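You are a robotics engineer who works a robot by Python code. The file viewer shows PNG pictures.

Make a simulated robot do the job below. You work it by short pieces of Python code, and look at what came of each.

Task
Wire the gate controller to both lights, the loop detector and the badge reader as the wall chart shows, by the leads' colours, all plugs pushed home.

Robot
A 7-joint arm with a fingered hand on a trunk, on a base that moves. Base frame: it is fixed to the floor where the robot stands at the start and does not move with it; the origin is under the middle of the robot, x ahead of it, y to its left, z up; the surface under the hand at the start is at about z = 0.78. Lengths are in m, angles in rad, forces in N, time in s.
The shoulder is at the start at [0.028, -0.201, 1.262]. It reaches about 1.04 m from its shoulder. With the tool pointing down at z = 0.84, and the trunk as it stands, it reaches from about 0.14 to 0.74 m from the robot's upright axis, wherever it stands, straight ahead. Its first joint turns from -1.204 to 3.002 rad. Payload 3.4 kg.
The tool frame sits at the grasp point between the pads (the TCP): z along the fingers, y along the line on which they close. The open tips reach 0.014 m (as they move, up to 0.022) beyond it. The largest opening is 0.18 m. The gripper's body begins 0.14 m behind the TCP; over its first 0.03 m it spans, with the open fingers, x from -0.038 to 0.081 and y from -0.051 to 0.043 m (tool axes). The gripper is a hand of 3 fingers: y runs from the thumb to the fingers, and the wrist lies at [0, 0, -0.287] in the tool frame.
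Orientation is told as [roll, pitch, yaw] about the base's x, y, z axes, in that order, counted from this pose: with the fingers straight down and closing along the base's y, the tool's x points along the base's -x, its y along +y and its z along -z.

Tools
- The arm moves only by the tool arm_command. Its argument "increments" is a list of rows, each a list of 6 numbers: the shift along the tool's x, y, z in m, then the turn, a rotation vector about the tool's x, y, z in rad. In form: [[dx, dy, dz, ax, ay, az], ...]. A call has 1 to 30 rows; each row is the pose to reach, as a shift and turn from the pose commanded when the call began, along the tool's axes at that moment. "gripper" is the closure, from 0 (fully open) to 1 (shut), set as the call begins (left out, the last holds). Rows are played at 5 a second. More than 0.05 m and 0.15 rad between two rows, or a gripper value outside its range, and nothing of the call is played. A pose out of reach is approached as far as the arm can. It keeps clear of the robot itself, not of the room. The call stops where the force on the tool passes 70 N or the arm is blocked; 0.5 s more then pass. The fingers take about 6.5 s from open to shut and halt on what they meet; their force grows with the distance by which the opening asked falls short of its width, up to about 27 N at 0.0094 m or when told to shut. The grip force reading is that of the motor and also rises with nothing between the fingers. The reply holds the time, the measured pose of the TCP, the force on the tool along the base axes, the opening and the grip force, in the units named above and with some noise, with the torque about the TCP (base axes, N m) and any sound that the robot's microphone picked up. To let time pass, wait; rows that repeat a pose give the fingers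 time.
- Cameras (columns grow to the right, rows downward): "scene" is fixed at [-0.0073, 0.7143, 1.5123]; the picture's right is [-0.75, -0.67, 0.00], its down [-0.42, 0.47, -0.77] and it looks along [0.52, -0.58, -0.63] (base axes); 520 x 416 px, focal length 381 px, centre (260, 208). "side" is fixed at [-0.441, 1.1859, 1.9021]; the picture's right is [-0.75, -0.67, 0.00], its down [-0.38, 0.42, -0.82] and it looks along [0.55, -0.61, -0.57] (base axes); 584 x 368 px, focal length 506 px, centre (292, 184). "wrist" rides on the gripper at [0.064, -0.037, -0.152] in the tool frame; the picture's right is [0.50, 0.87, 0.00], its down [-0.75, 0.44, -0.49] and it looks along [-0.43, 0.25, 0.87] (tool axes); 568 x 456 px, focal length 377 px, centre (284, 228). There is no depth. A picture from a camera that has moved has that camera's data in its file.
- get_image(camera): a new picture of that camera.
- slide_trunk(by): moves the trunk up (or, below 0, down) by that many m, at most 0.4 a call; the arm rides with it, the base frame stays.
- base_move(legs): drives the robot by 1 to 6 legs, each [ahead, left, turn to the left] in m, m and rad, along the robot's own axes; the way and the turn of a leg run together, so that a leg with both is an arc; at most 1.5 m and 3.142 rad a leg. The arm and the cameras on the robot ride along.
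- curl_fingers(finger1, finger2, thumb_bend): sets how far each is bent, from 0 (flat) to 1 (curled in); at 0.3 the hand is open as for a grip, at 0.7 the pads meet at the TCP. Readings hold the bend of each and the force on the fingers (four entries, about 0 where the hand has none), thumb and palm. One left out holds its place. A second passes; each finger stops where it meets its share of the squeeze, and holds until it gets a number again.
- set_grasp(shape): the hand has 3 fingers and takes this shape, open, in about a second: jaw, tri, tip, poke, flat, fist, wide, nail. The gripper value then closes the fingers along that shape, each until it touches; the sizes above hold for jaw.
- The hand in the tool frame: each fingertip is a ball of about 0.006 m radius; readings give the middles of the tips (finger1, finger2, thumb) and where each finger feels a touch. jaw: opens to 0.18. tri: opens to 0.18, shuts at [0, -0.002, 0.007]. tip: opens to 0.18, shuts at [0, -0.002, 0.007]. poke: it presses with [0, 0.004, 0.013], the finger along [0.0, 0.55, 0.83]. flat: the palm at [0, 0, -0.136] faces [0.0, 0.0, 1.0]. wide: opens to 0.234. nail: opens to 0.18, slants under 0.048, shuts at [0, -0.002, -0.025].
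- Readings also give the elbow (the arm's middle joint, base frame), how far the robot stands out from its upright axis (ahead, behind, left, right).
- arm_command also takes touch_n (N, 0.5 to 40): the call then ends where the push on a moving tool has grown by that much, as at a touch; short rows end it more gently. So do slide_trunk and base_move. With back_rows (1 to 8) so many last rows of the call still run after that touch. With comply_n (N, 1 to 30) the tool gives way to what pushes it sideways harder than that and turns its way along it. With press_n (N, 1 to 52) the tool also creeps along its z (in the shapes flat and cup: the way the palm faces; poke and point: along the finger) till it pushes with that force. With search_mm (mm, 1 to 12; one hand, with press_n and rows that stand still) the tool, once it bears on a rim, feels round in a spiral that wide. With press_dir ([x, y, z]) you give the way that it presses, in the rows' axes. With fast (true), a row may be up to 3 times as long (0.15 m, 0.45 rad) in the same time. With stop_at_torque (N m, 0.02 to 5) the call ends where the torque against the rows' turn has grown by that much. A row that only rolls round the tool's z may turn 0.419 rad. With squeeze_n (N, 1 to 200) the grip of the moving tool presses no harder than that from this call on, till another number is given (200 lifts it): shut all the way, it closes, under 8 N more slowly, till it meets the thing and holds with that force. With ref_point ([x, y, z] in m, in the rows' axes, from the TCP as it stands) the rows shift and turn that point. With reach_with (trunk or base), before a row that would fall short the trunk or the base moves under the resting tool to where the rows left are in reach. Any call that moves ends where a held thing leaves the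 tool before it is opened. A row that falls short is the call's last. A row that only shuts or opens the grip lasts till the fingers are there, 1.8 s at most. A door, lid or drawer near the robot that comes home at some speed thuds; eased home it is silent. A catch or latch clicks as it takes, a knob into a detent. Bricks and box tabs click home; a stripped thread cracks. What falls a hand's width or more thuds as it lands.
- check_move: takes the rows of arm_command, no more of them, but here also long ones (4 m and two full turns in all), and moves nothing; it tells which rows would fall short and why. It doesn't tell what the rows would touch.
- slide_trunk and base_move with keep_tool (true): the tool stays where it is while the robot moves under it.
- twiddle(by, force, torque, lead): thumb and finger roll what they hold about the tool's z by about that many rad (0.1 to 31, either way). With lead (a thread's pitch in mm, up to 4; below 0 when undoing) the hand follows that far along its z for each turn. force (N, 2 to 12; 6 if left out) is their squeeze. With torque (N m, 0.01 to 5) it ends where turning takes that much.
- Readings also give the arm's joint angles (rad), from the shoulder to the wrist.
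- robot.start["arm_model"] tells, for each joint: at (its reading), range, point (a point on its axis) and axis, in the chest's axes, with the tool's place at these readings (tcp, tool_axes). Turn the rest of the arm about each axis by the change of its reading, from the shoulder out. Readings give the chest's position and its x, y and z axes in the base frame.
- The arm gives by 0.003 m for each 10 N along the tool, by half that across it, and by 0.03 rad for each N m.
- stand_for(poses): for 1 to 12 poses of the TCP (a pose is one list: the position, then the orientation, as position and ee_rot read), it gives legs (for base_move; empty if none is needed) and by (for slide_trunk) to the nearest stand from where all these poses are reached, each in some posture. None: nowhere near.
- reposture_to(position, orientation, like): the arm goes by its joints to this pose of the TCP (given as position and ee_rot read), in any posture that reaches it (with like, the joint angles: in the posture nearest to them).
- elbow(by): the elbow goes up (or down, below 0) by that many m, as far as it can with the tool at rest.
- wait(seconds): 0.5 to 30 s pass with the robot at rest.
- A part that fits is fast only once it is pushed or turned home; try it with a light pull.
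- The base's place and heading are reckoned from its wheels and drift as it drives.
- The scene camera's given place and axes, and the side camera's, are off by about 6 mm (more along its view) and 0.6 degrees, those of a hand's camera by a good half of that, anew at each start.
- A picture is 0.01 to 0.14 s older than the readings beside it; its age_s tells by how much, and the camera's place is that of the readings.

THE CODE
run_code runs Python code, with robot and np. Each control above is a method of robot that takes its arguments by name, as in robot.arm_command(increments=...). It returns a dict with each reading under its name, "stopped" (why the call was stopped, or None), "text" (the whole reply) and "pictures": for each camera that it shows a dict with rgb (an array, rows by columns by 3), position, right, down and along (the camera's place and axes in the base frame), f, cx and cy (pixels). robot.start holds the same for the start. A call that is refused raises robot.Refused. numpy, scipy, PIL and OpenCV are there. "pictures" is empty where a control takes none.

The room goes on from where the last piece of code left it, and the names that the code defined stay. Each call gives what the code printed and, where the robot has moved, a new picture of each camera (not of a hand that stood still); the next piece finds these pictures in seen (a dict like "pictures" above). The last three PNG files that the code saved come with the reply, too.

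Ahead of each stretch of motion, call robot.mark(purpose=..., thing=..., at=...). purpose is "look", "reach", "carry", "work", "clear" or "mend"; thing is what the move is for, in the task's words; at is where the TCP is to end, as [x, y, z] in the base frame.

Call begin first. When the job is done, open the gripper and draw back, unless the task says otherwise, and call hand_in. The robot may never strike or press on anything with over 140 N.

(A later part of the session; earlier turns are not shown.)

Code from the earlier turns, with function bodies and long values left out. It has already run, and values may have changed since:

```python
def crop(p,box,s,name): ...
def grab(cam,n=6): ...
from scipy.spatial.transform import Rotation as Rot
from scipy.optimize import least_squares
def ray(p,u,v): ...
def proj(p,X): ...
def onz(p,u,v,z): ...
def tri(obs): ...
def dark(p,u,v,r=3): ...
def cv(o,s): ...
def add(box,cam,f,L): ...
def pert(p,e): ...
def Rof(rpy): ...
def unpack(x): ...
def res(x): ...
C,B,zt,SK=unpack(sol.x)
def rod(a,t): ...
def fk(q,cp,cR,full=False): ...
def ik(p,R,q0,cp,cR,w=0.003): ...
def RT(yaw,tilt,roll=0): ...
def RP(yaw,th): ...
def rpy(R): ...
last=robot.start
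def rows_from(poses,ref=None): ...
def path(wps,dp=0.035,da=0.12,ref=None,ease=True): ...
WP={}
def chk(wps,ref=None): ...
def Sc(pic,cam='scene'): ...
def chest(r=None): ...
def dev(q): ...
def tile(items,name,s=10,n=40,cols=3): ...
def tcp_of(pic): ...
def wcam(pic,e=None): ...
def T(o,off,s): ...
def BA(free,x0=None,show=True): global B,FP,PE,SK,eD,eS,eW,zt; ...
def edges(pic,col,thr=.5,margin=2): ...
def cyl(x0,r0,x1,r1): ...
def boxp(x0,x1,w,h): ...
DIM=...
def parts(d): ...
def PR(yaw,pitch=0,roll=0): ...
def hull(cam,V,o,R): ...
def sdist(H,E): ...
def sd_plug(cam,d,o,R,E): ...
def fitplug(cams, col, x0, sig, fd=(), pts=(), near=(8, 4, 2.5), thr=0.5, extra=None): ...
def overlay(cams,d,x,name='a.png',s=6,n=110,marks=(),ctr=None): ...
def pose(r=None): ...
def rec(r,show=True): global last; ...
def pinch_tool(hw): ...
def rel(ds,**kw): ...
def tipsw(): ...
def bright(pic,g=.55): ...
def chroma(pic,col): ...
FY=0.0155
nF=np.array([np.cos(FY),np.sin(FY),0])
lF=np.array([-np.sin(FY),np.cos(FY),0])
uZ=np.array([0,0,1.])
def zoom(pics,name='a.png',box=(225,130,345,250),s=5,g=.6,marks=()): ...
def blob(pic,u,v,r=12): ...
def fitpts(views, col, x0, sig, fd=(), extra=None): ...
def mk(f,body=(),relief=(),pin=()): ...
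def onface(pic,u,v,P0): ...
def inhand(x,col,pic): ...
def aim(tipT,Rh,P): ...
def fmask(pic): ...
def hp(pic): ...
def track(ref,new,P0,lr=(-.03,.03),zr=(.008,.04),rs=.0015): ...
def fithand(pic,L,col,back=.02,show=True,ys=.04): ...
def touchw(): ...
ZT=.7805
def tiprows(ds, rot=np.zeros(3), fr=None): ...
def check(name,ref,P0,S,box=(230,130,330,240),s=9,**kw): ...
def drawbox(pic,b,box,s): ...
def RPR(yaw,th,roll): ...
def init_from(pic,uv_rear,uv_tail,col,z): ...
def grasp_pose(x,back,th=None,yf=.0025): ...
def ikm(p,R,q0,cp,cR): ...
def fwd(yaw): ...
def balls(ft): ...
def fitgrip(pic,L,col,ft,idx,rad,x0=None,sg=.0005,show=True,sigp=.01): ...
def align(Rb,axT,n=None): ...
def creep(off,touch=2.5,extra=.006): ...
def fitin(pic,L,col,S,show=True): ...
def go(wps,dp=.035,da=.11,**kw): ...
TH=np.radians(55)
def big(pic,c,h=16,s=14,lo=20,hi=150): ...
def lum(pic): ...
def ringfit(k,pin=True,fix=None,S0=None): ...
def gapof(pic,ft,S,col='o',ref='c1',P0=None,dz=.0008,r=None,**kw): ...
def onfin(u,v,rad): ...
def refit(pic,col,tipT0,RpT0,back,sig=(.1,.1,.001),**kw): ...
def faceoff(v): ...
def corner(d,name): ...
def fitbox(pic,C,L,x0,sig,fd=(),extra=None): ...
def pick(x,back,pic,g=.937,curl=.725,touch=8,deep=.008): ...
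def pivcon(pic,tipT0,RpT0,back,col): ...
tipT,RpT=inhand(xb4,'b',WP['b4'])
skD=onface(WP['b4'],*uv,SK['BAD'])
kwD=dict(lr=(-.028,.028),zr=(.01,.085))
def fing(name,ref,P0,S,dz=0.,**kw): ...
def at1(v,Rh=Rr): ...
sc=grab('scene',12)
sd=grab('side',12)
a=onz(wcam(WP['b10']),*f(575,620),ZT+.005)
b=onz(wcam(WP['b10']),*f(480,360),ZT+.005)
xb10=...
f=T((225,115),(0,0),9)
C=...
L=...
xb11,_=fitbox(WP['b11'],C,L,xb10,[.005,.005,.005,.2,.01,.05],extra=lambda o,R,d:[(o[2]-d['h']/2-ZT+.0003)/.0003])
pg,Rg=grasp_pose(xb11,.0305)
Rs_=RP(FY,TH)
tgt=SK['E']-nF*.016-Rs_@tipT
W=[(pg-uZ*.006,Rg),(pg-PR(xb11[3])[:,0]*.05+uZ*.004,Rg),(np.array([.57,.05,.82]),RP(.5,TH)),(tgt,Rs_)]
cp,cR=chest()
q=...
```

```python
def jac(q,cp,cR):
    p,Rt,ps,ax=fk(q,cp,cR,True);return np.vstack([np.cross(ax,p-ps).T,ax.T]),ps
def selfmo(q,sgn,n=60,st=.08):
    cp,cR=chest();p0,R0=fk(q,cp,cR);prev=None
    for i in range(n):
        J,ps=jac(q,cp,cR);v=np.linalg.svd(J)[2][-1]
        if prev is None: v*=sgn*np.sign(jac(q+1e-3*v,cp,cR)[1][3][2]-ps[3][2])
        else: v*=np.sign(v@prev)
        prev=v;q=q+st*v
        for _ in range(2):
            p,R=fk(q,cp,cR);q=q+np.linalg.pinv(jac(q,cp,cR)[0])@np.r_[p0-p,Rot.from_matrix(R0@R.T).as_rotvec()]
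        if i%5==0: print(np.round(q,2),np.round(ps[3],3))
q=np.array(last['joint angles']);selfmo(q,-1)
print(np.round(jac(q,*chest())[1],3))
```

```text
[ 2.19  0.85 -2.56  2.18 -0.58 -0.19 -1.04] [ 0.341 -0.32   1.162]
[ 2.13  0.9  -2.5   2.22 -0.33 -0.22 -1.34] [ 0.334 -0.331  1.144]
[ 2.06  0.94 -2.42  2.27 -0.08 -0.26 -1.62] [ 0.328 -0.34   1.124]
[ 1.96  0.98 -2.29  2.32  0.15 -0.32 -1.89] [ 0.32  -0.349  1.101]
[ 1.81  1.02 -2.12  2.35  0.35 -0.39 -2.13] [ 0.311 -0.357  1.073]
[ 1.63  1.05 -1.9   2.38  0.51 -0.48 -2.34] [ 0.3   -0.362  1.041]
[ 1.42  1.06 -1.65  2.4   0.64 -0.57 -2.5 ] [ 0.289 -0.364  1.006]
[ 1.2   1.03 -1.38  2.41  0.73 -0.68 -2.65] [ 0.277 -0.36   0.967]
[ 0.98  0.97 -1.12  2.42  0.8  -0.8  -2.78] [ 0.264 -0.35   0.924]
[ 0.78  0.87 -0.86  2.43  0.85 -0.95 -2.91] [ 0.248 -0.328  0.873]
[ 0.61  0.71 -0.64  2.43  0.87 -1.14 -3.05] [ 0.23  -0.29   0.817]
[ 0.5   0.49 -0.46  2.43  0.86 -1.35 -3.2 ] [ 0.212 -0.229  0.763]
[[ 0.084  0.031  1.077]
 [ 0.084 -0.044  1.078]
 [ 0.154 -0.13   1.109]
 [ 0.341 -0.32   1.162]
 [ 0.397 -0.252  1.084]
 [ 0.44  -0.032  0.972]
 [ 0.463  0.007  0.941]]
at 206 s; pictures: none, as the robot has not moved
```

```python
cp,cR=chest();_,_,ps,ax=fk(q,cp,cR,True);v=ps[5]-ps[4];print(np.round(ax,2),v-ax[4]*(v@ax[4]),np.round(ps[6]-ps[5],3))
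seq=[('w',(.6,.07,.82),.5),('E',(.665,0,.83),0),('rR',(.51,-.31,.797),-1.5),('w',(.58,-.1,.83),-.7),('D',(.645,.048,.83),0),('gR',(.427,-.225,.797),-1.5),('w',(.56,-.3,.83),-.7),('SOR0',(.65,-.322,.83),0),('SOR',(.69,-.322,.83),0),('w',(.55,-.05,.88),1.2),('gL',(.37,.27,.797),1.6),('w',(.55,.2,.83),.8),('B',(.645,.148,.83),0),('rL',(.43,.41,.797),1.6),('ENT',(.64,.52,.83),0)]
for sh in ([0,0,0],[-.06,0,0]):
    print('shift',sh);q=np.array(last['joint angles']);cur=(last['p']+sh,last['R'])
    for n,P,yw in seq:
        nx=(np.array(P),RP(yw,TH));em=0
        for w in path([nx],dp=.04,da=.12,ref=cur):
            q,e=ik(*w,q,cp+sh,cR);em=max(em,e)
        cur=nx;print(' ',n,np.round(q,2),round(em,4),round(e,4),np.round(fk(q,cp+sh,cR,True)[2][3],2))
```

```text
[[ 0.   -1.    0.  ]
 [ 0.41 -0.   -0.91]
 [ 0.61 -0.75  0.27]
 [ 0.35  0.56  0.75]
 [ 0.24  0.72 -0.65]
 [-0.24  0.69  0.68]
 [ 0.41  0.71 -0.58]] [-0.0161  0.0461  0.045 ] [ 0.023  0.039 -0.032]
shift [0, 0, 0]
  w [ 2.13  1.02 -2.51  2.43 -0.05 -0.78 -1.37] 0.0001 0.0 [ 0.3  -0.36  1.13]
  E [ 2.12  0.86 -2.42  2.37  0.22 -1.21 -1.12] 0.0 0.0 [ 0.34 -0.32  1.14]
  rR [ 2.1   0.98 -2.38  2.27  1.03 -1.96 -0.33] 0.0 0.0 [ 0.31 -0.35  1.13]
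  w [ 1.9   0.78 -2.14  2.46  0.62 -1.96 -0.72] 0.0078 0.0078 [ 0.38 -0.3   1.09]
  D [ 1.62  0.84 -1.87  2.4   0.22 -1.49 -1.39] 0.0072 0.0 [ 0.36 -0.31  1.02]
  gR [ 2.15  0.73 -2.42  2.46  1.36 -1.96  0.07] 0.0317 0.0154 [ 0.37 -0.29  1.16]
  w [ 0.29  1.21 -0.44  2.46  0.11 -1.68 -1.57] 0.0285 0.0 [ 0.13 -0.4   0.93]
  SOR0 [-0.31  1.29  0.33  2.18  0.63 -0.74 -2.36] 0.0001 0.0 [ 0.06 -0.42  0.98]
  SOR [-0.25  1.55  0.11  2.05  0.5  -0.54 -2.03] 0.0001 0.0001 [ 0.11 -0.43  1.06]
  w [-0.18  2.34 -0.33  2.18  0.69  0.64 -2.47] 0.0766 0.0 [ 0.21 -0.33  1.3 ]
  gL [-1.1   2.42  0.7   2.33 -0.56 -0.04 -1.36] 0.0026 0.0026 [ 0.38 -0.28  1.13]
  w [-0.91  2.45  0.57  2.41 -0.19 -0.67 -1.14] 0.0 0.0 [ 0.37 -0.27  1.19]
  B [-1.1   2.52  0.91  2.38  0.37 -1.33 -1.06] 0.0424 0.0424 [ 0.41 -0.25  1.14]
  rL [-1.1   2.52  0.92  2.36  0.67 -0.13 -2.39] 0.0946 0.0946 [ 0.41 -0.25  1.14]
  ENT [-1.1   2.52  1.08  2.31  0.4  -0.84 -1.15] 0.3195 0.3195 [ 0.41 -0.25  1.15]
shift [-0.06, 0, 0]
  w [ 2.17  0.92 -2.51  2.26 -0.02 -0.64 -1.31] 0.0001 0.0 [ 0.26 -0.34  1.15]
  E [ 2.17  0.77 -2.45  2.2   0.28 -1.06 -1.1 ] 0.0 0.0 [ 0.3  -0.3   1.16]
  rR [ 2.07  0.88 -2.33  2.08  1.05 -1.89 -0.43] 0.0 0.0 [ 0.28 -0.33  1.13]
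  w [ 2.13  0.68 -2.35  2.33  0.72 -1.72 -0.67] 0.0 0.0 [ 0.33 -0.27  1.16]
  D [ 2.15  0.66 -2.41  2.24  0.32 -1.18 -1.03] 0.0 0.0 [ 0.33 -0.26  1.17]
  gR [ 2.13  0.74 -2.37  2.35  1.29 -1.96 -0.06] 0.0 0.0 [ 0.31 -0.29  1.16]
  w [ 2.24  1.28 -2.52  2.33  0.35 -1.45 -1.1 ] 0.0 0.0 [ 0.15 -0.41  1.11]
  SOR0 [ 2.32  1.51 -2.5   1.99  0.47 -0.5  -1.94] 0.0 0.0 [ 0.07 -0.43  1.08]
  SOR [ 2.26  1.38 -2.48  1.87  0.45 -0.43 -1.84] 0.0 0.0 [ 0.12 -0.42  1.1 ]
  w [ 2.44  1.33 -2.52  2.36  1.19 -0.3  -2.95] 0.0954 0.0954 [ 0.13 -0.41  1.13]
  gL [ 1.94  0.79 -2.21  2.41  0.95 -0.19 -2.82] 0.0907 0.0 [ 0.31 -0.3   1.1 ]
  w [ 1.54  0.88 -1.73  2.34  0.38 -0.79 -2.04] 0.0 0.0 [ 0.29 -0.32  1.01]
  B [ 1.47  0.53 -1.64  2.12  0.26 -1.57 -1.51] 0.0 0.0 [ 0.35 -0.21  0.97]
  rL [ 1.91  0.38 -2.14  2.06  0.78 -0.12 -2.45] 0.0 0.0 [ 0.39 -0.16  1.11]
  ENT [ 1.59 -0.35 -1.76  1.28  0.46 -1.49 -1.38] 0.0277 0.0277 [0.37 0.12 1.  ]
at 206 s; pictures: none, as the robot has not moved
```

```python
pick(xb11,.0305,WP['b11'])
WP['b12']=grab('wrist',20)
zoom([WP['b12']],box=(225,115,335,225),s=9,g=.5)
```

```text
TCP [0.5592 0.1649 0.7958] [-0.9643  0.0022  2.6175] {'stopped': "stopped in row 11: the force on the tool changed by as much as was asked; the commanded pose now lies on the row's line, as far along as the tool got", 't': 208.6, 'wrist_force': [1.1, 0.1, 6.4], 'moment': [-0.01, -0.01, 0.0], 'gripper_width': 0.0106, 'grasp_force': 0.0, 'bend': [0.68, 0.68, 0.67], 'finger forces': [3.2, 3.1, 0.0, 0.0, 0.1, 0.1], 'fingertips': [[0.0102, 0.0045, 0.007], [-0.01, 0.0045, 0.0066], [0.0001, -0.0122, 0.0074]], 'touch': [[0.0162, 0.0135, 0.0083], [-0.0169, 0.0141, 0.008], None], 'joint angles': [2.166, 0.852, -2.553, 2.159, -0.644, -0.192, -0.99], 'elbow': [0.3404, -0.3249, 1.1527],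 'stopped in row 11': "the force on the tool changed by as much as was asked; the commanded pose now lies on the row's line, as far along as the tool got"}
[[0.5696 0.1626 0.7882]
 [0.552  0.1724 0.7883]
 [0.5658 0.1762 0.8016]] [array([0.5728, 0.156 , 0.78  ]), array([0.5438, 0.1721, 0.7796]), None]
TCP [0.5592 0.1649 0.7927] [-0.9608 -0.0012  2.6162] {'stopped': None, 't': 209.5, 'wrist_force': [0.4, 0.1, 0.9], 'mean force': [-0.06, 0.01, 1.45], 'moment': [-0.03, 0.01, 0.01], 'gripper_width': 0.0008, 'grasp_force': 5.0, 'bend': [0.7, 0.7, 0.67], 'finger forces': [5.3, 5.6, 0.1, 0.0, 0.0, 0.1], 'fingertips': [[0.0067, 0.0017, 0.0065], [-0.0067, 0.0024, 0.0063], [0.0002, -0.0138, 0.007]], 'touch': [[0.0029, 0.0024, 0.0071], [-0.0034, 0.0021, 0.007], None], 'joint angles': [2.162, 0.852, -2.555, 2.159, -0.646, -0.192, -0.99], 'elbow': [0.3418, -0.3271, 1.1497]}
[[0.5672 0.1653 0.7876]
 [0.5553 0.1715 0.7871]
 [0.5662 0.1766 0.8   ]] [array([0.5639, 0.1673, 0.7866]), array([0.5585, 0.1705, 0.7869]), None]
at 210 s; pictures: scene, wrist, side, a.png
```

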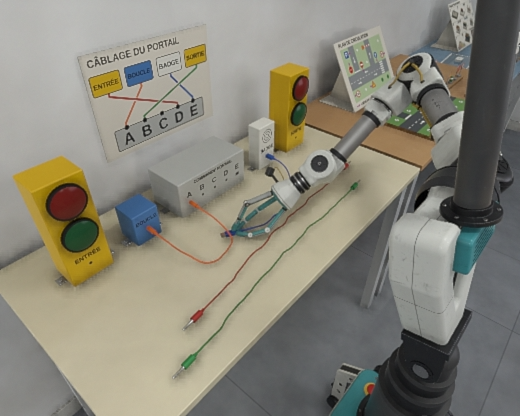

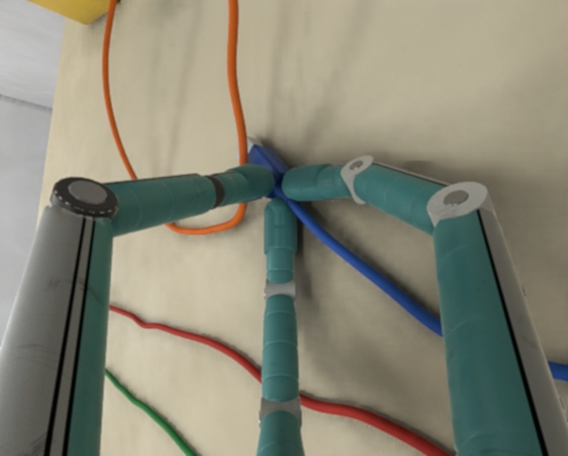

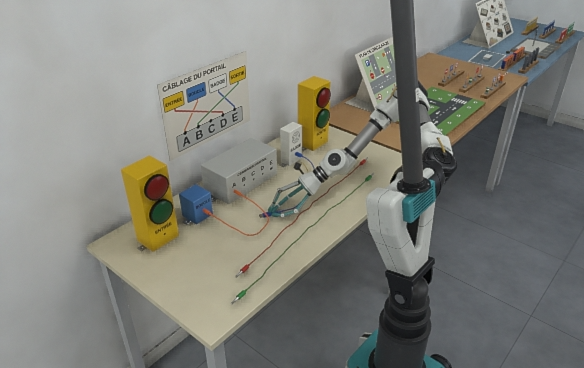

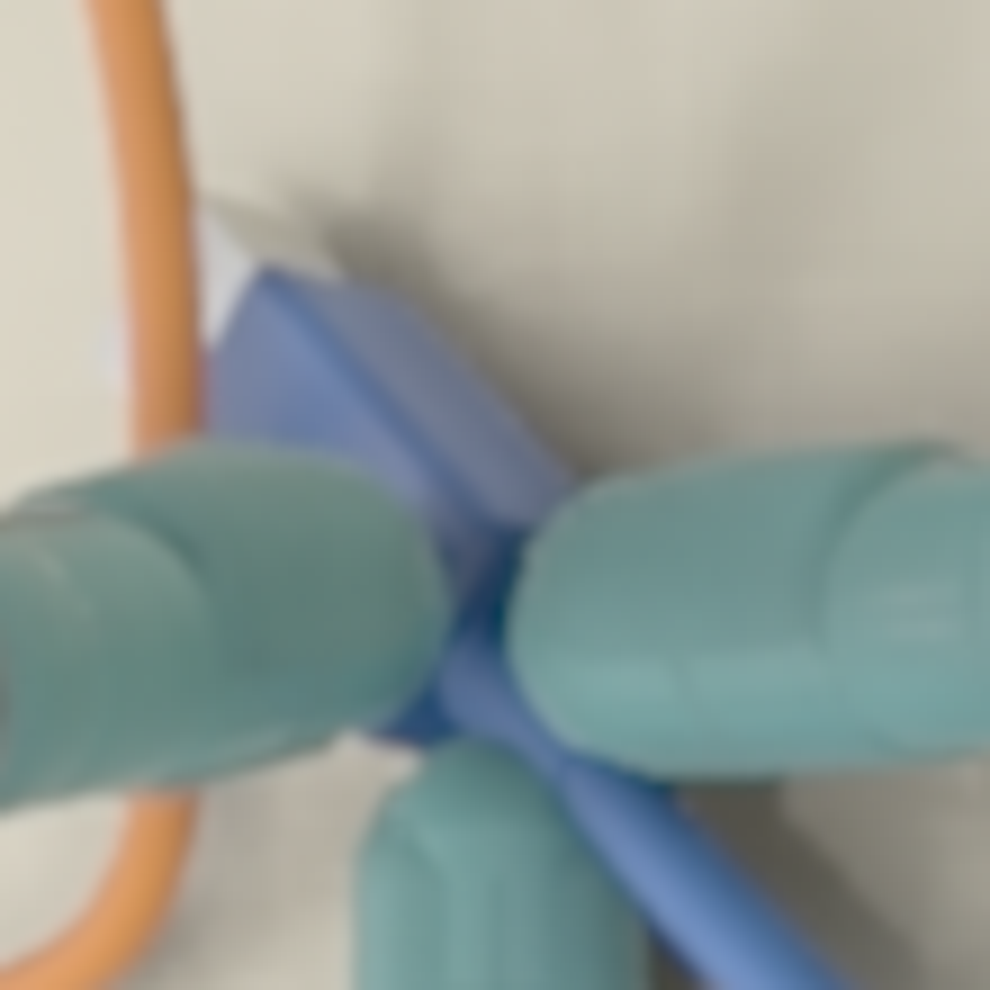

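```python
p,R=pose();Rs_=RP(FY,TH);tgt=SK['E']+[0,-.0008,.0012]-nF*.016-Rs_@tipT
robot.mark(purpose='carry',thing='blue plug, to socket E of the gate controller',at=[float(a) for a in tgt])
a_=PR(xb11[3])[:,0]
r=go([(p+uZ*.005-a_*.004,R),(p+uZ*.006-a_*.03,R),(np.array([.60,.065,.82]),RP(.55,TH)),(tgt-nF*.012+lF*.004,RP(.06,TH)),(tgt,Rs_)],dp=.013,da=.07)
WP['b13']=grab('wrist',20)
zoom([WP['b13']],box=(195,85,325,215),s=8,g=.6,marks=[SK['E'],last['p']+last['R']@tipT])
```

```text
TCP [ 0.6613 -0.0051  0.8306] [-0.9608  0.0056  1.5834] {'stopped': None, 't': 213.7, 'wrist_force': [-0.5, -0.3, -0.7], 'moment': [-0.01, 0.03, 0.02], 'gripper_width': 0.0009, 'grasp_force': 6.0, 'bend': [0.7, 0.7, 0.67], 'finger forces': [5.3, 5.5, 0.0, 0.0, 0.1, 0.0], 'fingertips': [[0.0067, 0.0017, 0.0065], [-0.0074, 0.0018, 0.0079], [0.0002, -0.0138, 0.007]], 'touch': [[0.0033, 0.0015, 0.0074], [-0.0022, 0.0029, 0.0077], None], 'joint angles': [1.874, 0.951, -2.126, 2.391, 0.222, -1.295, -1.326], 'elbow': [0.3287, -0.3436, 1.0822]}
at 214 s; pictures: scene, wrist, side, a.png
```

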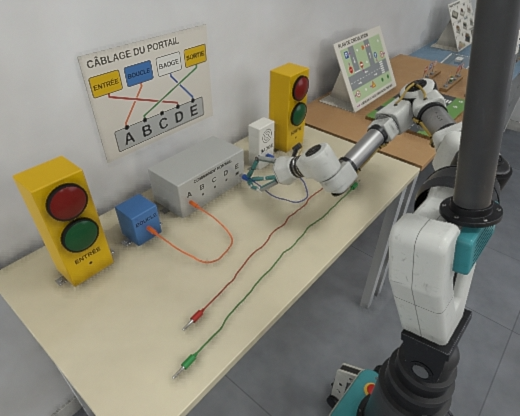

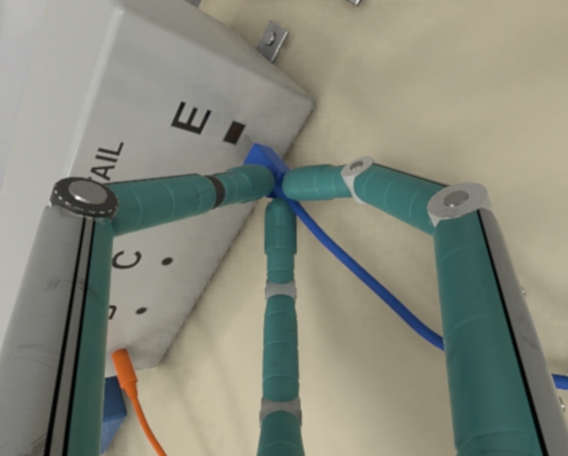

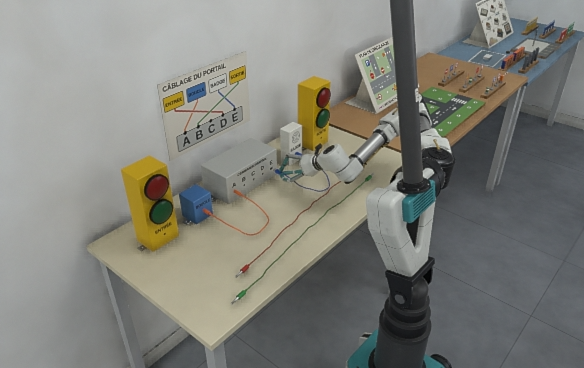

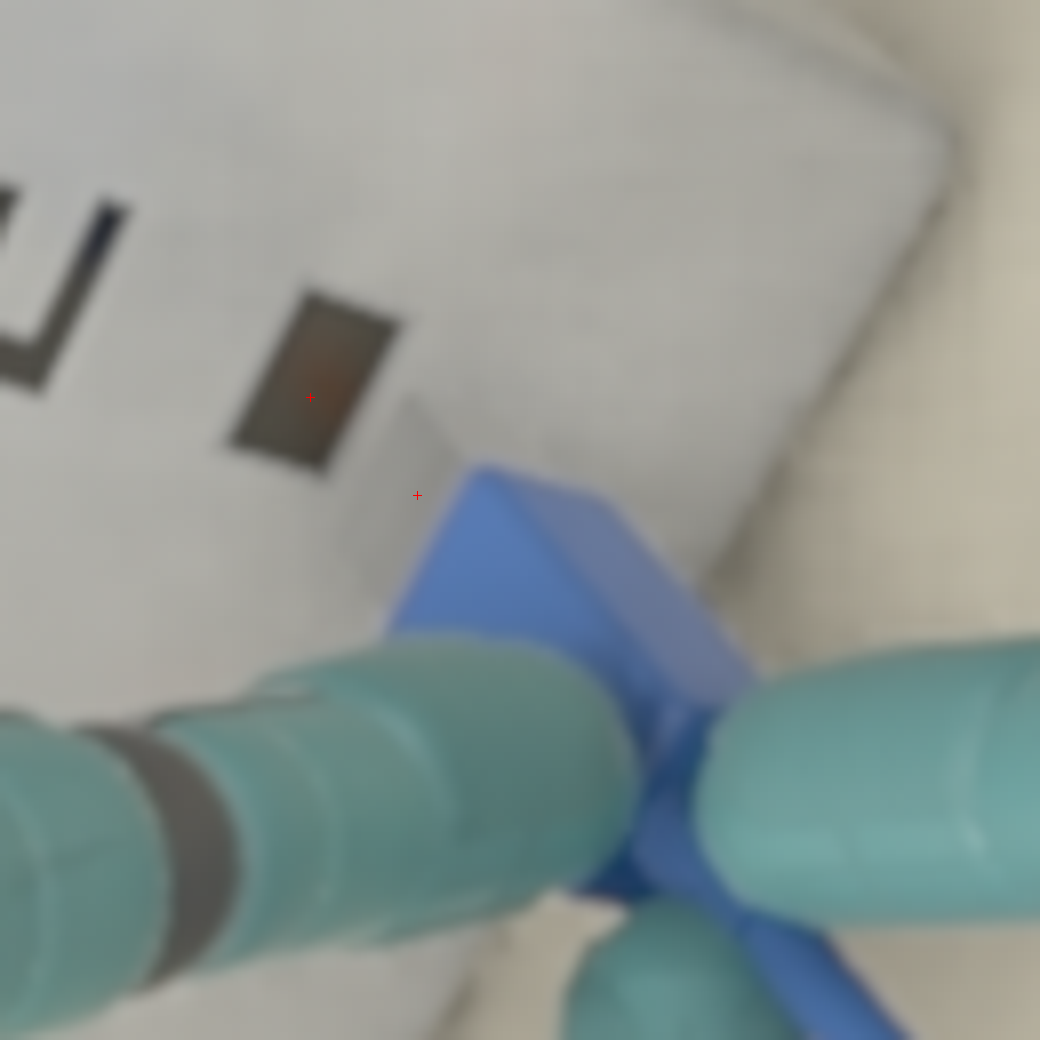

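```python
pic=WP['b13'];f=T((195,85),(0,0),8)
C={k:np.array(f(*v)) for k,v in dict(bfrt=(479,462),brrt=(686,706),brlt=(564,892),bfrb=(603,495),nfrt=(412,394),nflt=(332,540)).items()}
L=mk(f,body=[(432,545),(388,625),(540,477),(670,574),(740,657),(600,897)],relief=[(742,945),(822,932)],pin=[(372,466)])
x0,_=pivcon(pic,tipT,RpT,.033,'b');piv=x0[:3]-PR(*x0[3:])[:,0]*.033
xb13,_=fitbox(pic,C,L,x0,[.005,.005,.005,.1,.1,.1],extra=lambda o,Q,d:((o-Q[:,0]*.033-piv)@Q)/[.0015,.0002,.0003])
overlay([wcam(pic)],DIM['b'],xb13,s=8,n=120)
tipT,RpT=inhand(xb13,'b',pic);print(tipT)
def register(pic,holes,edge,P0):
    c=wcam(pic);d0=np.array([0,-.0007,.0011])
    def g(t):
        r=[(proj(c,SK[k]+d0+t)-uv)/.3 for k,uv in holes.items()]
        r.append([((onz(c,*uv,ZT+t[2])-P0-t)@nF-.0009)/.0005 for uv in edge]);r.append(t/.003);return np.concatenate(r)
    s=least_squares(g,np.zeros(3),x_scale=.001);print('shift',s.x,'res',np.round(s.fun,1),'sd',np.sqrt(np.diag(np.linalg.inv(s.jac.T@s.jac))));return s.x+d0
holes={'E':blob(pic,234.5,132.7,r=17),'C':blob(pic,168,261.5,r=9),'B':blob(pic,141.5,310.5,r=8)}
t=register(pic,holes,[f(925,228),f(830,375),f(718,558)],SK['E'])
PE=SK['E']+t;skE=onface(pic,*holes['E'],PE)
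p,R=tcp_of(pic);off=faceoff(p+R@tipT-skE);print(off)
for k in holes:print(k,onface(pic,*holes[k],PE))
```

```text
fit [ 0.7004 -0.005   0.8239  0.0059 -0.0109 -0.0203] {} rms 0.28 sd [0.0003 0.0002 0.0002 0.005  0.0051 0.0149]
[ 0.0004 -0.023   0.045 ]
shift [ 0.0006 -0.0001 -0.0014] res [ 0.3  0.2 -0.1 -0.3 -0.4 -0.1 -0.7  0.4  0.7  0.2 -0.  -0.5] sd [0.0003 0.0003 0.0003]
[-0.0165 -0.002   0.0011]
E [ 0.7279 -0.0026  0.8226]
C [0.7263 0.0976 0.8226]
B [0.7255 0.1475 0.8226]
at 214 s; pictures: a.png
```

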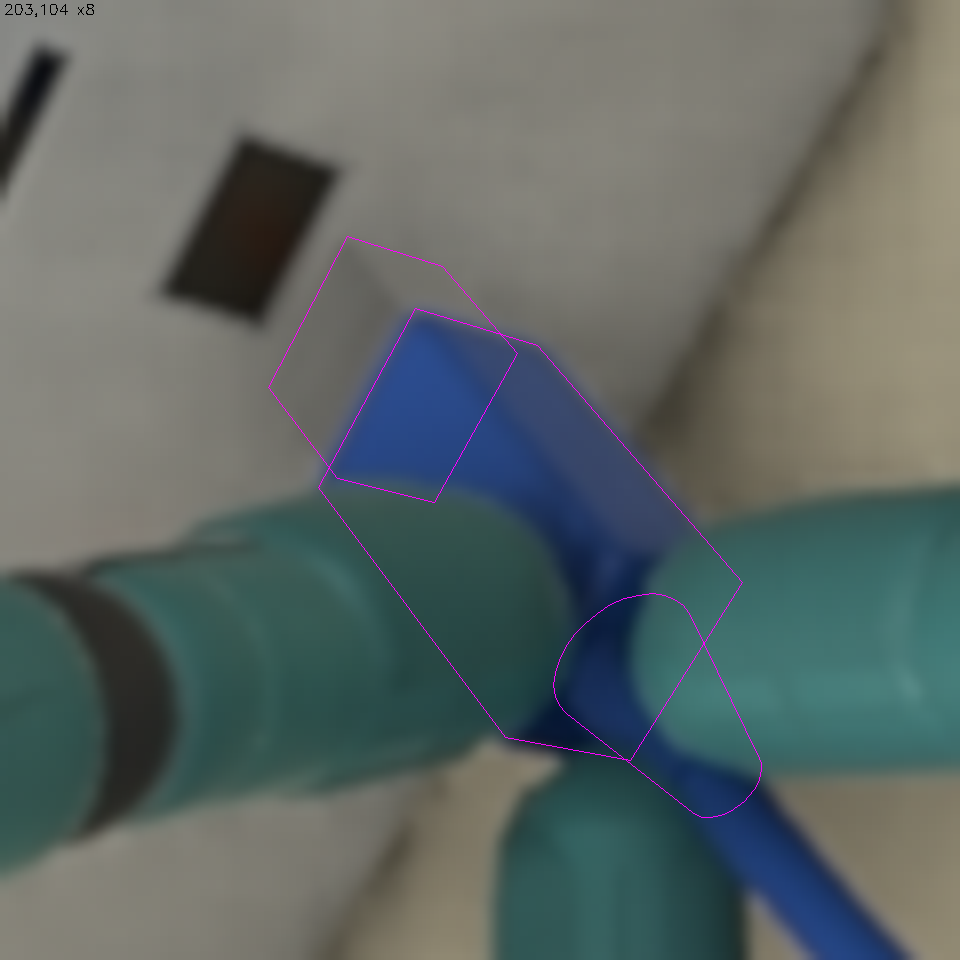

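```python
robot.mark(purpose='work',thing='blue plug into socket E of the gate controller',at=[.689,-.003,.83])
d=-lF*off[1]-uZ*off[2]+nF*(-off[0]-.004)
rel(tiprows([d*s for s in (.3,.6,.85,1)],rot=uZ*.008+nF*.015,fr=[.5,1]))
kwE=dict(lr=(-.025,.02),zr=(.009,.07))
off=check('b14','b13',PE,skE,box=(215,115,295,195),s=11,**kwE);v0=fing('b14','b13',PE,skE,**kwE)
```

```text
TCP [ 0.6743 -0.0025  0.8303] [-0.96   -0.0098  1.5937] {'stopped': None, 't': 214.9, 'wrist_force': [0.0, -0.7, 0.2], 'moment': [0.01, -0.03, 0.02], 'gripper_width': 0.0009, 'grasp_force': 5.7, 'bend': [0.7, 0.7, 0.67], 'finger forces': [5.4, 5.5, 0.0, 0.0, 0.0, 0.1], 'fingertips': [[0.0067, 0.0017, 0.0065], [-0.0074, 0.0018, 0.0079], [0.0002, -0.0138, 0.007]], 'touch': [[0.0033, 0.0018, 0.0076], [-0.0031, 0.0018, 0.0075], None], 'joint angles': [1.871, 0.948, -2.115, 2.354, 0.229, -1.25, -1.333], 'elbow': [0.3303, -0.343, 1.0835]}
tip-socket (in,left,up) if unslipped [-0.0039 -0.0004  0.0004] e [-0.0004 -0.0014 -0.0004  0.0001 -0.0002  0.0002] 0.1
fingers mid - socket [-0.0488  0.      0.0006] pitch_up -0.012 yaw -0.001
at 215 s; pictures: scene, wrist, side, a.png
```

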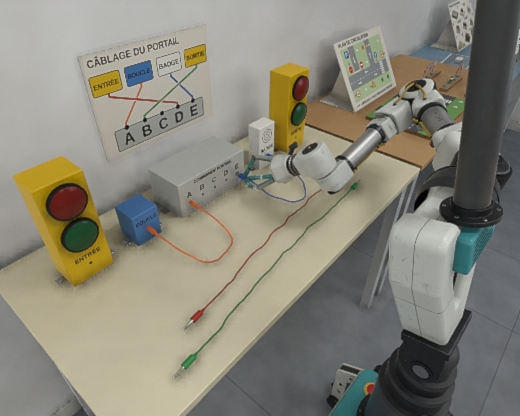

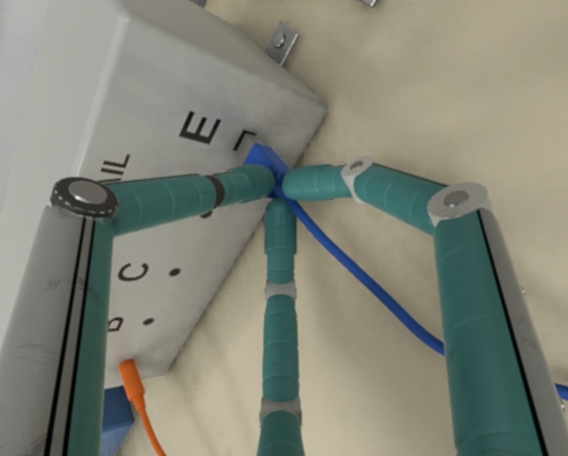

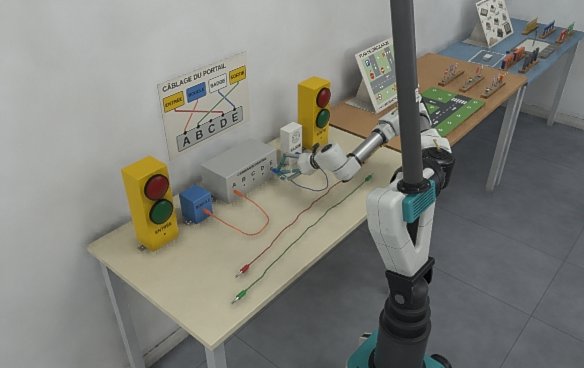

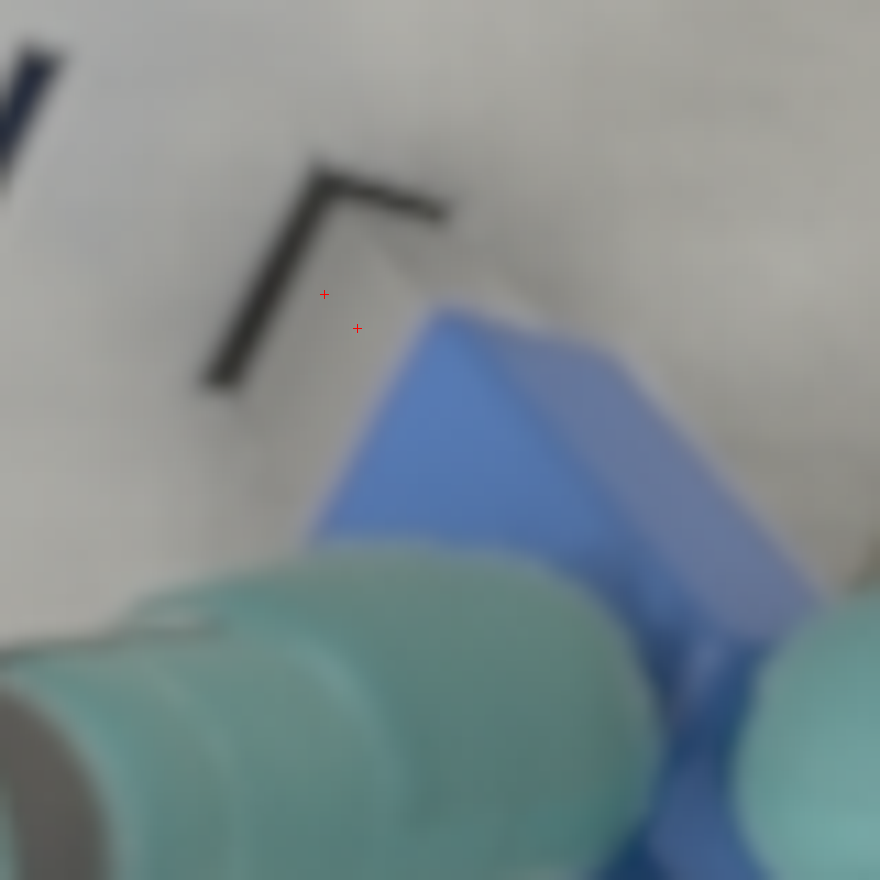

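```python
lat=(-lF*off[1]-uZ*off[2])*.7
rel([lat+nF*s for s in (.0015,.003,.0045,.006,.0075)]+[lat+nF*.0095+uZ*.0005]*3)
off=check('b15','b13',PE,skE,box=(215,115,295,195),s=11,**kwE);v=fing('b15','b13',PE,skE,**kwE)
```

```text
TCP [ 0.6818 -0.0032  0.8307] [-0.9577 -0.0115  1.5923] {'stopped': None, 't': 216.5, 'wrist_force': [-5.1, 0.3, -1.3], 'mean force': [-4.85, -0.57, 0.16], 'moment': [0.01, 0.05, 0.02], 'gripper_width': 0.0034, 'grasp_force': 6.4, 'bend': [0.69, 0.69, 0.67], 'finger forces': [6.1, 6.2, 0.0, 0.0, 0.0, 0.1], 'fingertips': [[0.007, 0.0043, 0.0058], [-0.0082, 0.0042, 0.0068], [0.0002, -0.0138, 0.007]], 'touch': [[0.0031, 0.004, 0.0071], [-0.0049, 0.0034, 0.0072], None], 'joint angles': [1.873, 0.941, -2.107, 2.33, 0.246, -1.232, -1.342], 'elbow': [0.3291, -0.3434, 1.0822]}
tip-socket (in,left,up) if unslipped [ 0.0037 -0.0002  0.0005] e [-0.0003 -0.0003 -0.0006 -0.0008 -0.001   0.0002] 0.12
fingers mid - socket [-0.0433  0.0006 -0.0008] pitch_up 0.017 yaw -0.013
at 217 s; pictures: scene, wrist, side, a.png
```

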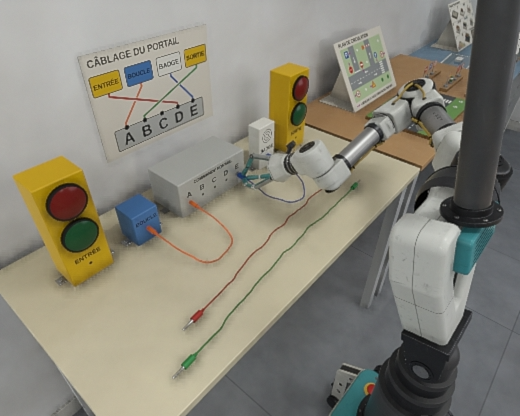

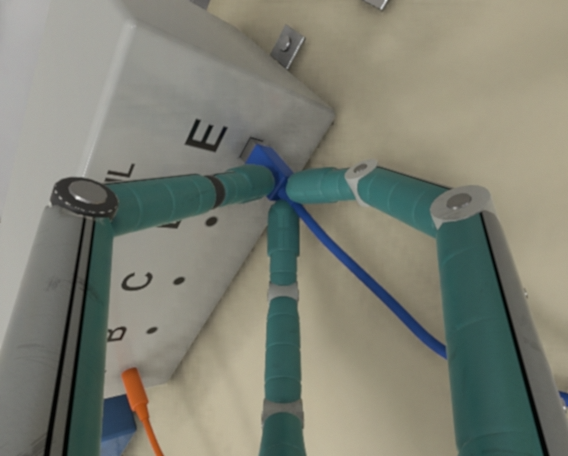

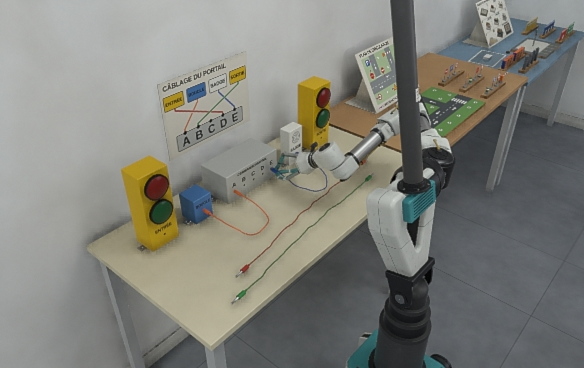

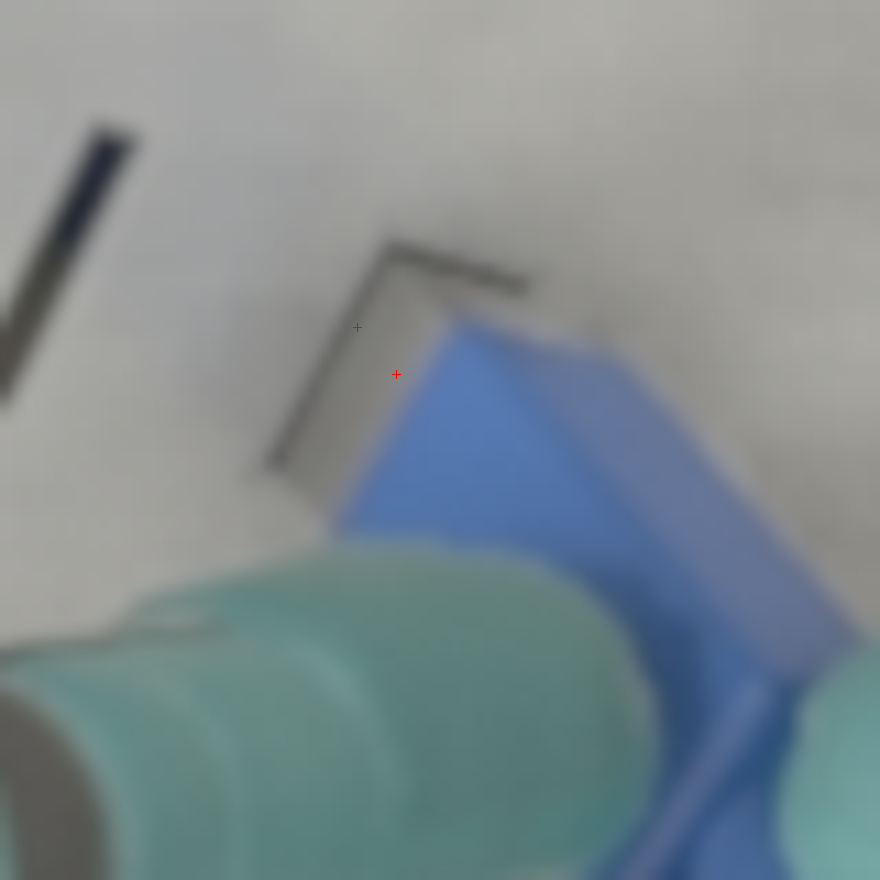

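```python
rel([nF*s+uZ*u-lF*l for s,u,l in [(.003,.0012,.0003),(.006,.002,.0005),(.009,.0026,.0005),(.012,.003,.0005),(.015,.0032,.0005),(.015,.0032,.0005),(.015,.0032,.0005)]])
off=check('b16','b13',PE,skE,box=(225,125,305,205),s=11,**kwE);v=fing('b16','b13',PE,skE,**kwE)
```

```text
TCP [ 0.6884 -0.0027  0.8335] [-0.9447 -0.0103  1.5967] {'stopped': None, 't': 218.0, 'wrist_force': [-21.8, -2.2, 2.5], 'mean force': [-22.04, -1.85, 1.37], 'moment': [-0.01, 0.32, -0.05], 'gripper_width': 0.0085, 'grasp_force': 13.5, 'bend': [0.68, 0.68, 0.67], 'finger forces': [15.5, 12.6, 0.1, 0.0, 0.1, 0.1], 'fingertips': [[0.0076, 0.0102, 0.0066], [-0.0071, 0.009, 0.0077], [0.0002, -0.0138, 0.007]], 'touch': [[0.0072, 0.0086, 0.0113], [-0.0063, 0.0081, 0.0129], None], 'joint angles': [1.885, 0.93, -2.096, 2.307, 0.286, -1.211, -1.361], 'elbow': [0.3323, -0.3386, 1.086]}
tip-socket (in,left,up) if unslipped [0.0105 0.0003 0.0029] e [-0.     -0.0004 -0.0004 -0.0001 -0.0016 -0.0001] 0.13
fingers mid - socket [-0.0391  0.0001 -0.0026] pitch_up 0.067 yaw -0.002
at 218 s; pictures: scene, wrist, side, a.png
```

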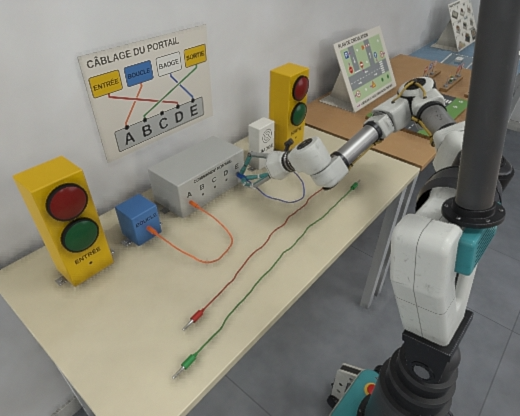

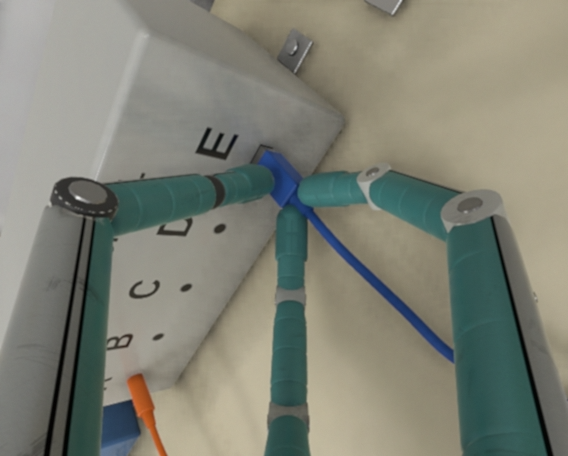

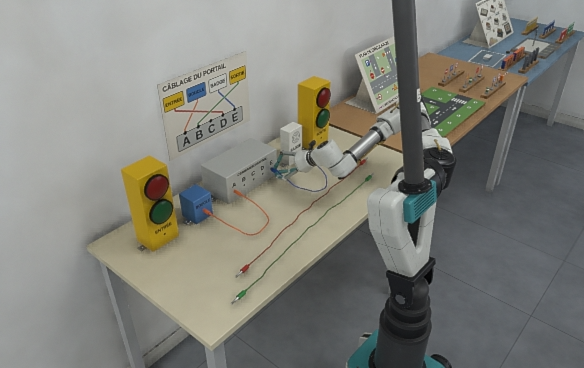

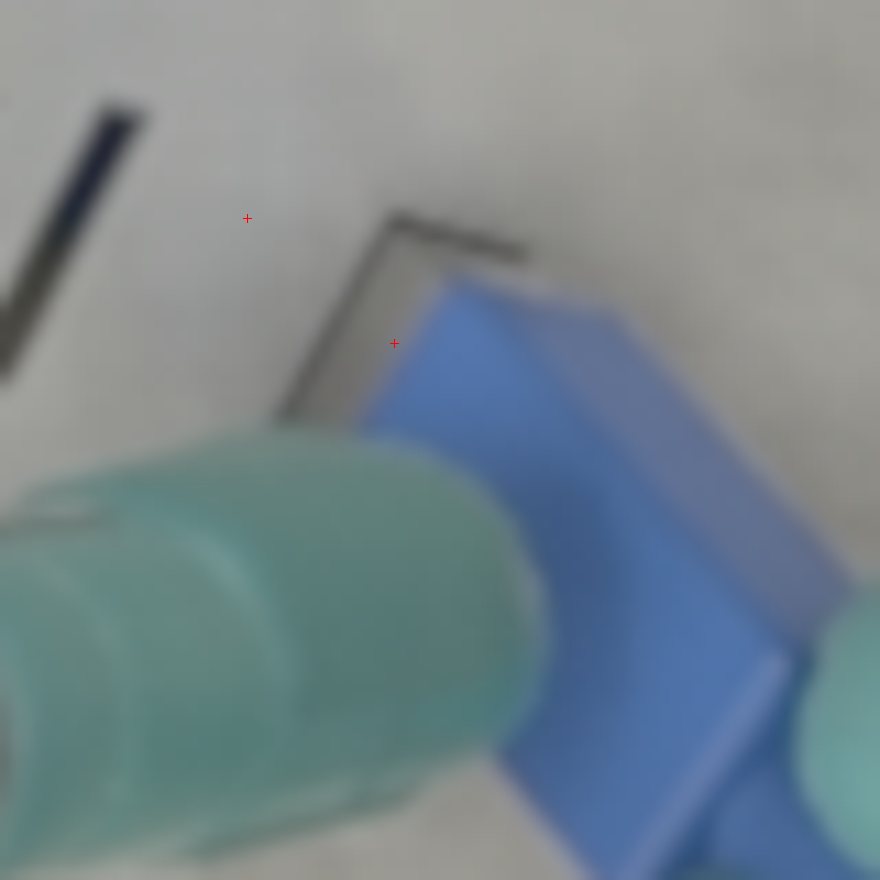

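```python
pic=WP['b16'];f=T((225,125),(0,0),11)
C={k:np.array(f(*v)) for k,v in dict(bfrt=(452,271),brrt=(795,650),bfrb=(606,312)).items()}
L=mk(f,body=[(410,345),(365,422),(530,291),(700,420),(840,580),(505,775),(580,872)])
e=track(WP['b13'],pic,PE,**kwE)[1]
x=fitbox(pic,C,L,np.r_[skE-nF*.007,FY,0,0],[.005,.005,.005,.1,.1,.1],extra=lambda o,Q,d:((skE-e[:3]-o)@Q)[1:]/.0002)[0];print(faceoff(x[:3]-skE+e[:3]))
overlay([wcam(pic)],DIM['b'],x,s=8,n=120)
p,R=tcp_of(pic);print([PR(*x[3:]).T@(p+R@a-x[:3]) for a in balls(last['fingertips'])])
pic=WP['b15'];f=T((215,115),(0,0),11)
C={k:np.array(f(*v)) for k,v in dict(bfrt=(455,312),brrt=(772,678),bfrb=(612,354)).items()}
L=mk(f,body=[(400,410),(340,520),(530,332),(700,455),(845,622)])
e=track(WP['b13'],pic,PE,**kwE)[1]
x=fitbox(pic,C,L,np.r_[skE-nF*.007,FY,0,0],[.005,.005,.005,.1,.1,.1],extra=lambda o,Q,d:((skE-e[:3]-o)@Q)[1:]/.0002)[0];print(faceoff(x[:3]-skE+e[:3]))
pic=WP['b6']
C={k:np.array(f(*v)) for k,v in dict(bfrt=(460,340),brrt=(772,690),bfrb=(622,385)).items()}
L=mk(f,body=[(410,432),(358,528),(540,362),(710,482),(835,618)])
e=track(WP['b4'],pic,SK['BAD'],**kwD)[1]
x=fitbox(pic,C,L,np.r_[skD-nF*.007,FY,0,0],[.005,.005,.005,.1,.1,.1],extra=lambda o,Q,d:((skD-e[:3]-o)@Q)[1:]/.0002)[0];print(faceoff(x[:3]-skD+e[:3]))
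pic=WP['b8'];f=T((225,125),(0,0),11)
C={k:np.array(f(*v)) for k,v in dict(bfrt=(343,206),brrt=(640,545),bfrb=(505,255),brlt=(468,803)).items()}
L=mk(f,body=[(285,310),(228,415),(425,230),(610,375),(715,495),(510,815)])
e=track(WP['b4'],pic,SK['BAD'],**kwD)[1]
x=fitbox(pic,C,L,np.r_[skD-nF*.002,FY,0,0],[.005,.005,.005,.1,.1,.1],extra=lambda o,Q,d:((skD-e[:3]-o)@Q)[1:]/.0002)[0];print(faceoff(x[:3]-skD+e[:3]))
```

```text
fit [ 0.7224 -0.0023  0.8226 -0.0322  0.0797  0.0228] {} rms 0.45 sd [0.0003 0.0001 0.0002 0.0094 0.0174 0.0237]
[-0.0055  0.     -0.0004]
[array([-0.0339, -0.0103,  0.0005]), array([-0.0333,  0.0072,  0.0006]), array([-0.0171, -0.0004,  0.0202])]
fit [ 0.7218 -0.0022  0.8226 -0.024   0.0917  0.0072] {} rms 0.16 sd [0.0003 0.0001 0.0002 0.0086 0.0135 0.0184]
[-0.0064  0.0002 -0.0006]
fit [ 0.7221 -0.153   0.8238  0.007   0.0548 -0.0071] {} rms 0.12 sd [0.0003 0.0001 0.0002 0.0085 0.013  0.0181]
[-0.0068 -0.0002 -0.0004]
fit [ 0.729  -0.1514  0.8243 -0.0028  0.0182  0.0005] {} rms 0.27 sd [0.0003 0.0001 0.0002 0.0086 0.0115 0.017 ]
[-0.0001 -0.0001  0.    ]
at 218 s; pictures: a.png
```

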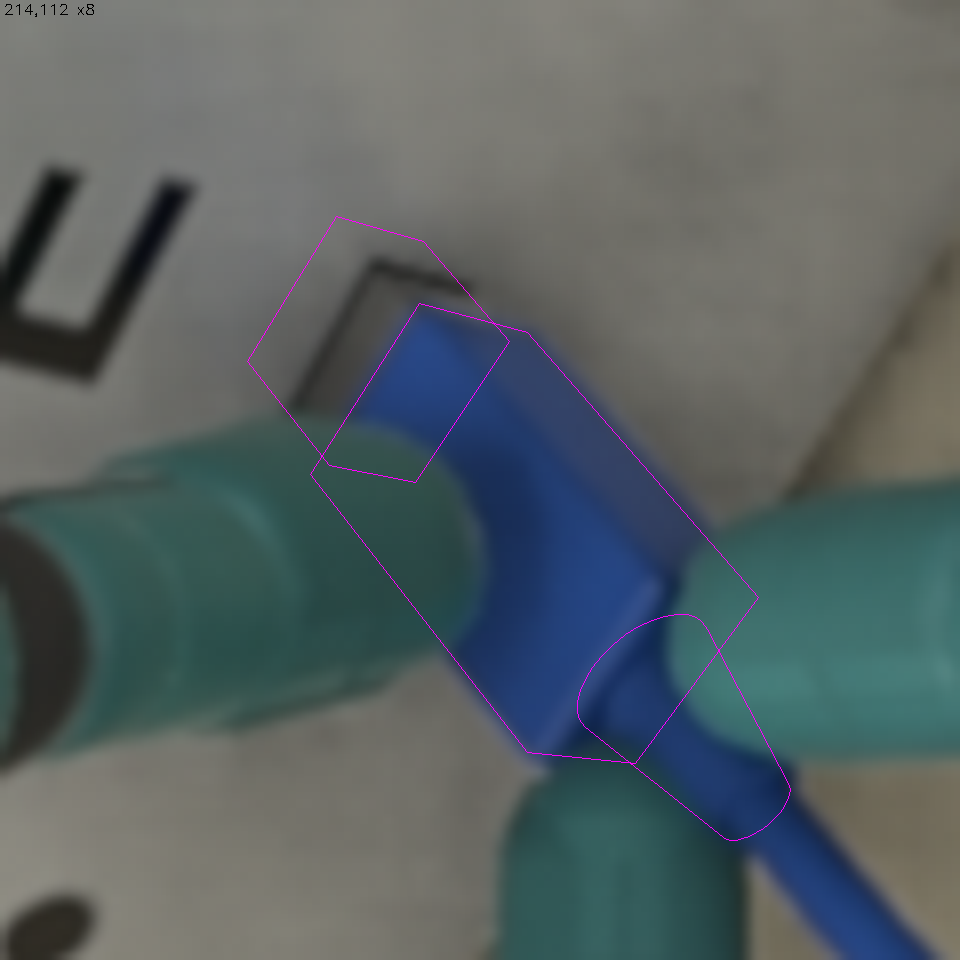

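```python
d=uZ*.0024-lF*.0014-nF*.003
rel([d*s for s in (.33,.67,1,1,1)])
off=check('b17','b13',PE,skE,box=(225,125,305,205),s=11,**kwE);v=fing('b17','b13',PE,skE,**kwE)
```

```text
TCP [ 0.6891 -0.0024  0.8361] [-0.949  -0.011   1.5969] {'stopped': None, 't': 219.1, 'wrist_force': [-14.9, -0.3, -0.1], 'mean force': [-15.8, -0.59, 0.3], 'moment': [-0.02, 0.27, -0.03], 'gripper_width': 0.0085, 'grasp_force': 11.3, 'bend': [0.68, 0.68, 0.67], 'finger forces': [11.5, 10.7, 0.0, 0.0, 0.1, 0.1], 'fingertips': [[0.0076, 0.0102, 0.0066], [-0.0071, 0.009, 0.0077], [0.0002, -0.0138, 0.007]], 'touch': [[0.006, 0.009, 0.0121], [-0.0052, 0.0083, 0.0095], None], 'joint angles': [1.887, 0.934, -2.093, 2.313, 0.288, -1.213, -1.363], 'elbow': [0.3298, -0.3389, 1.0855]}
tip-socket (in,left,up) if unslipped [0.0107 0.0002 0.0048] e [-0.0005 -0.0009 -0.0012 -0.0008 -0.0005  0.0008] 0.12
fingers mid - socket [-0.0388 -0.0002 -0.0009] pitch_up 0.023 yaw 0.004
at 219 s; pictures: scene, wrist, side, a.png
```

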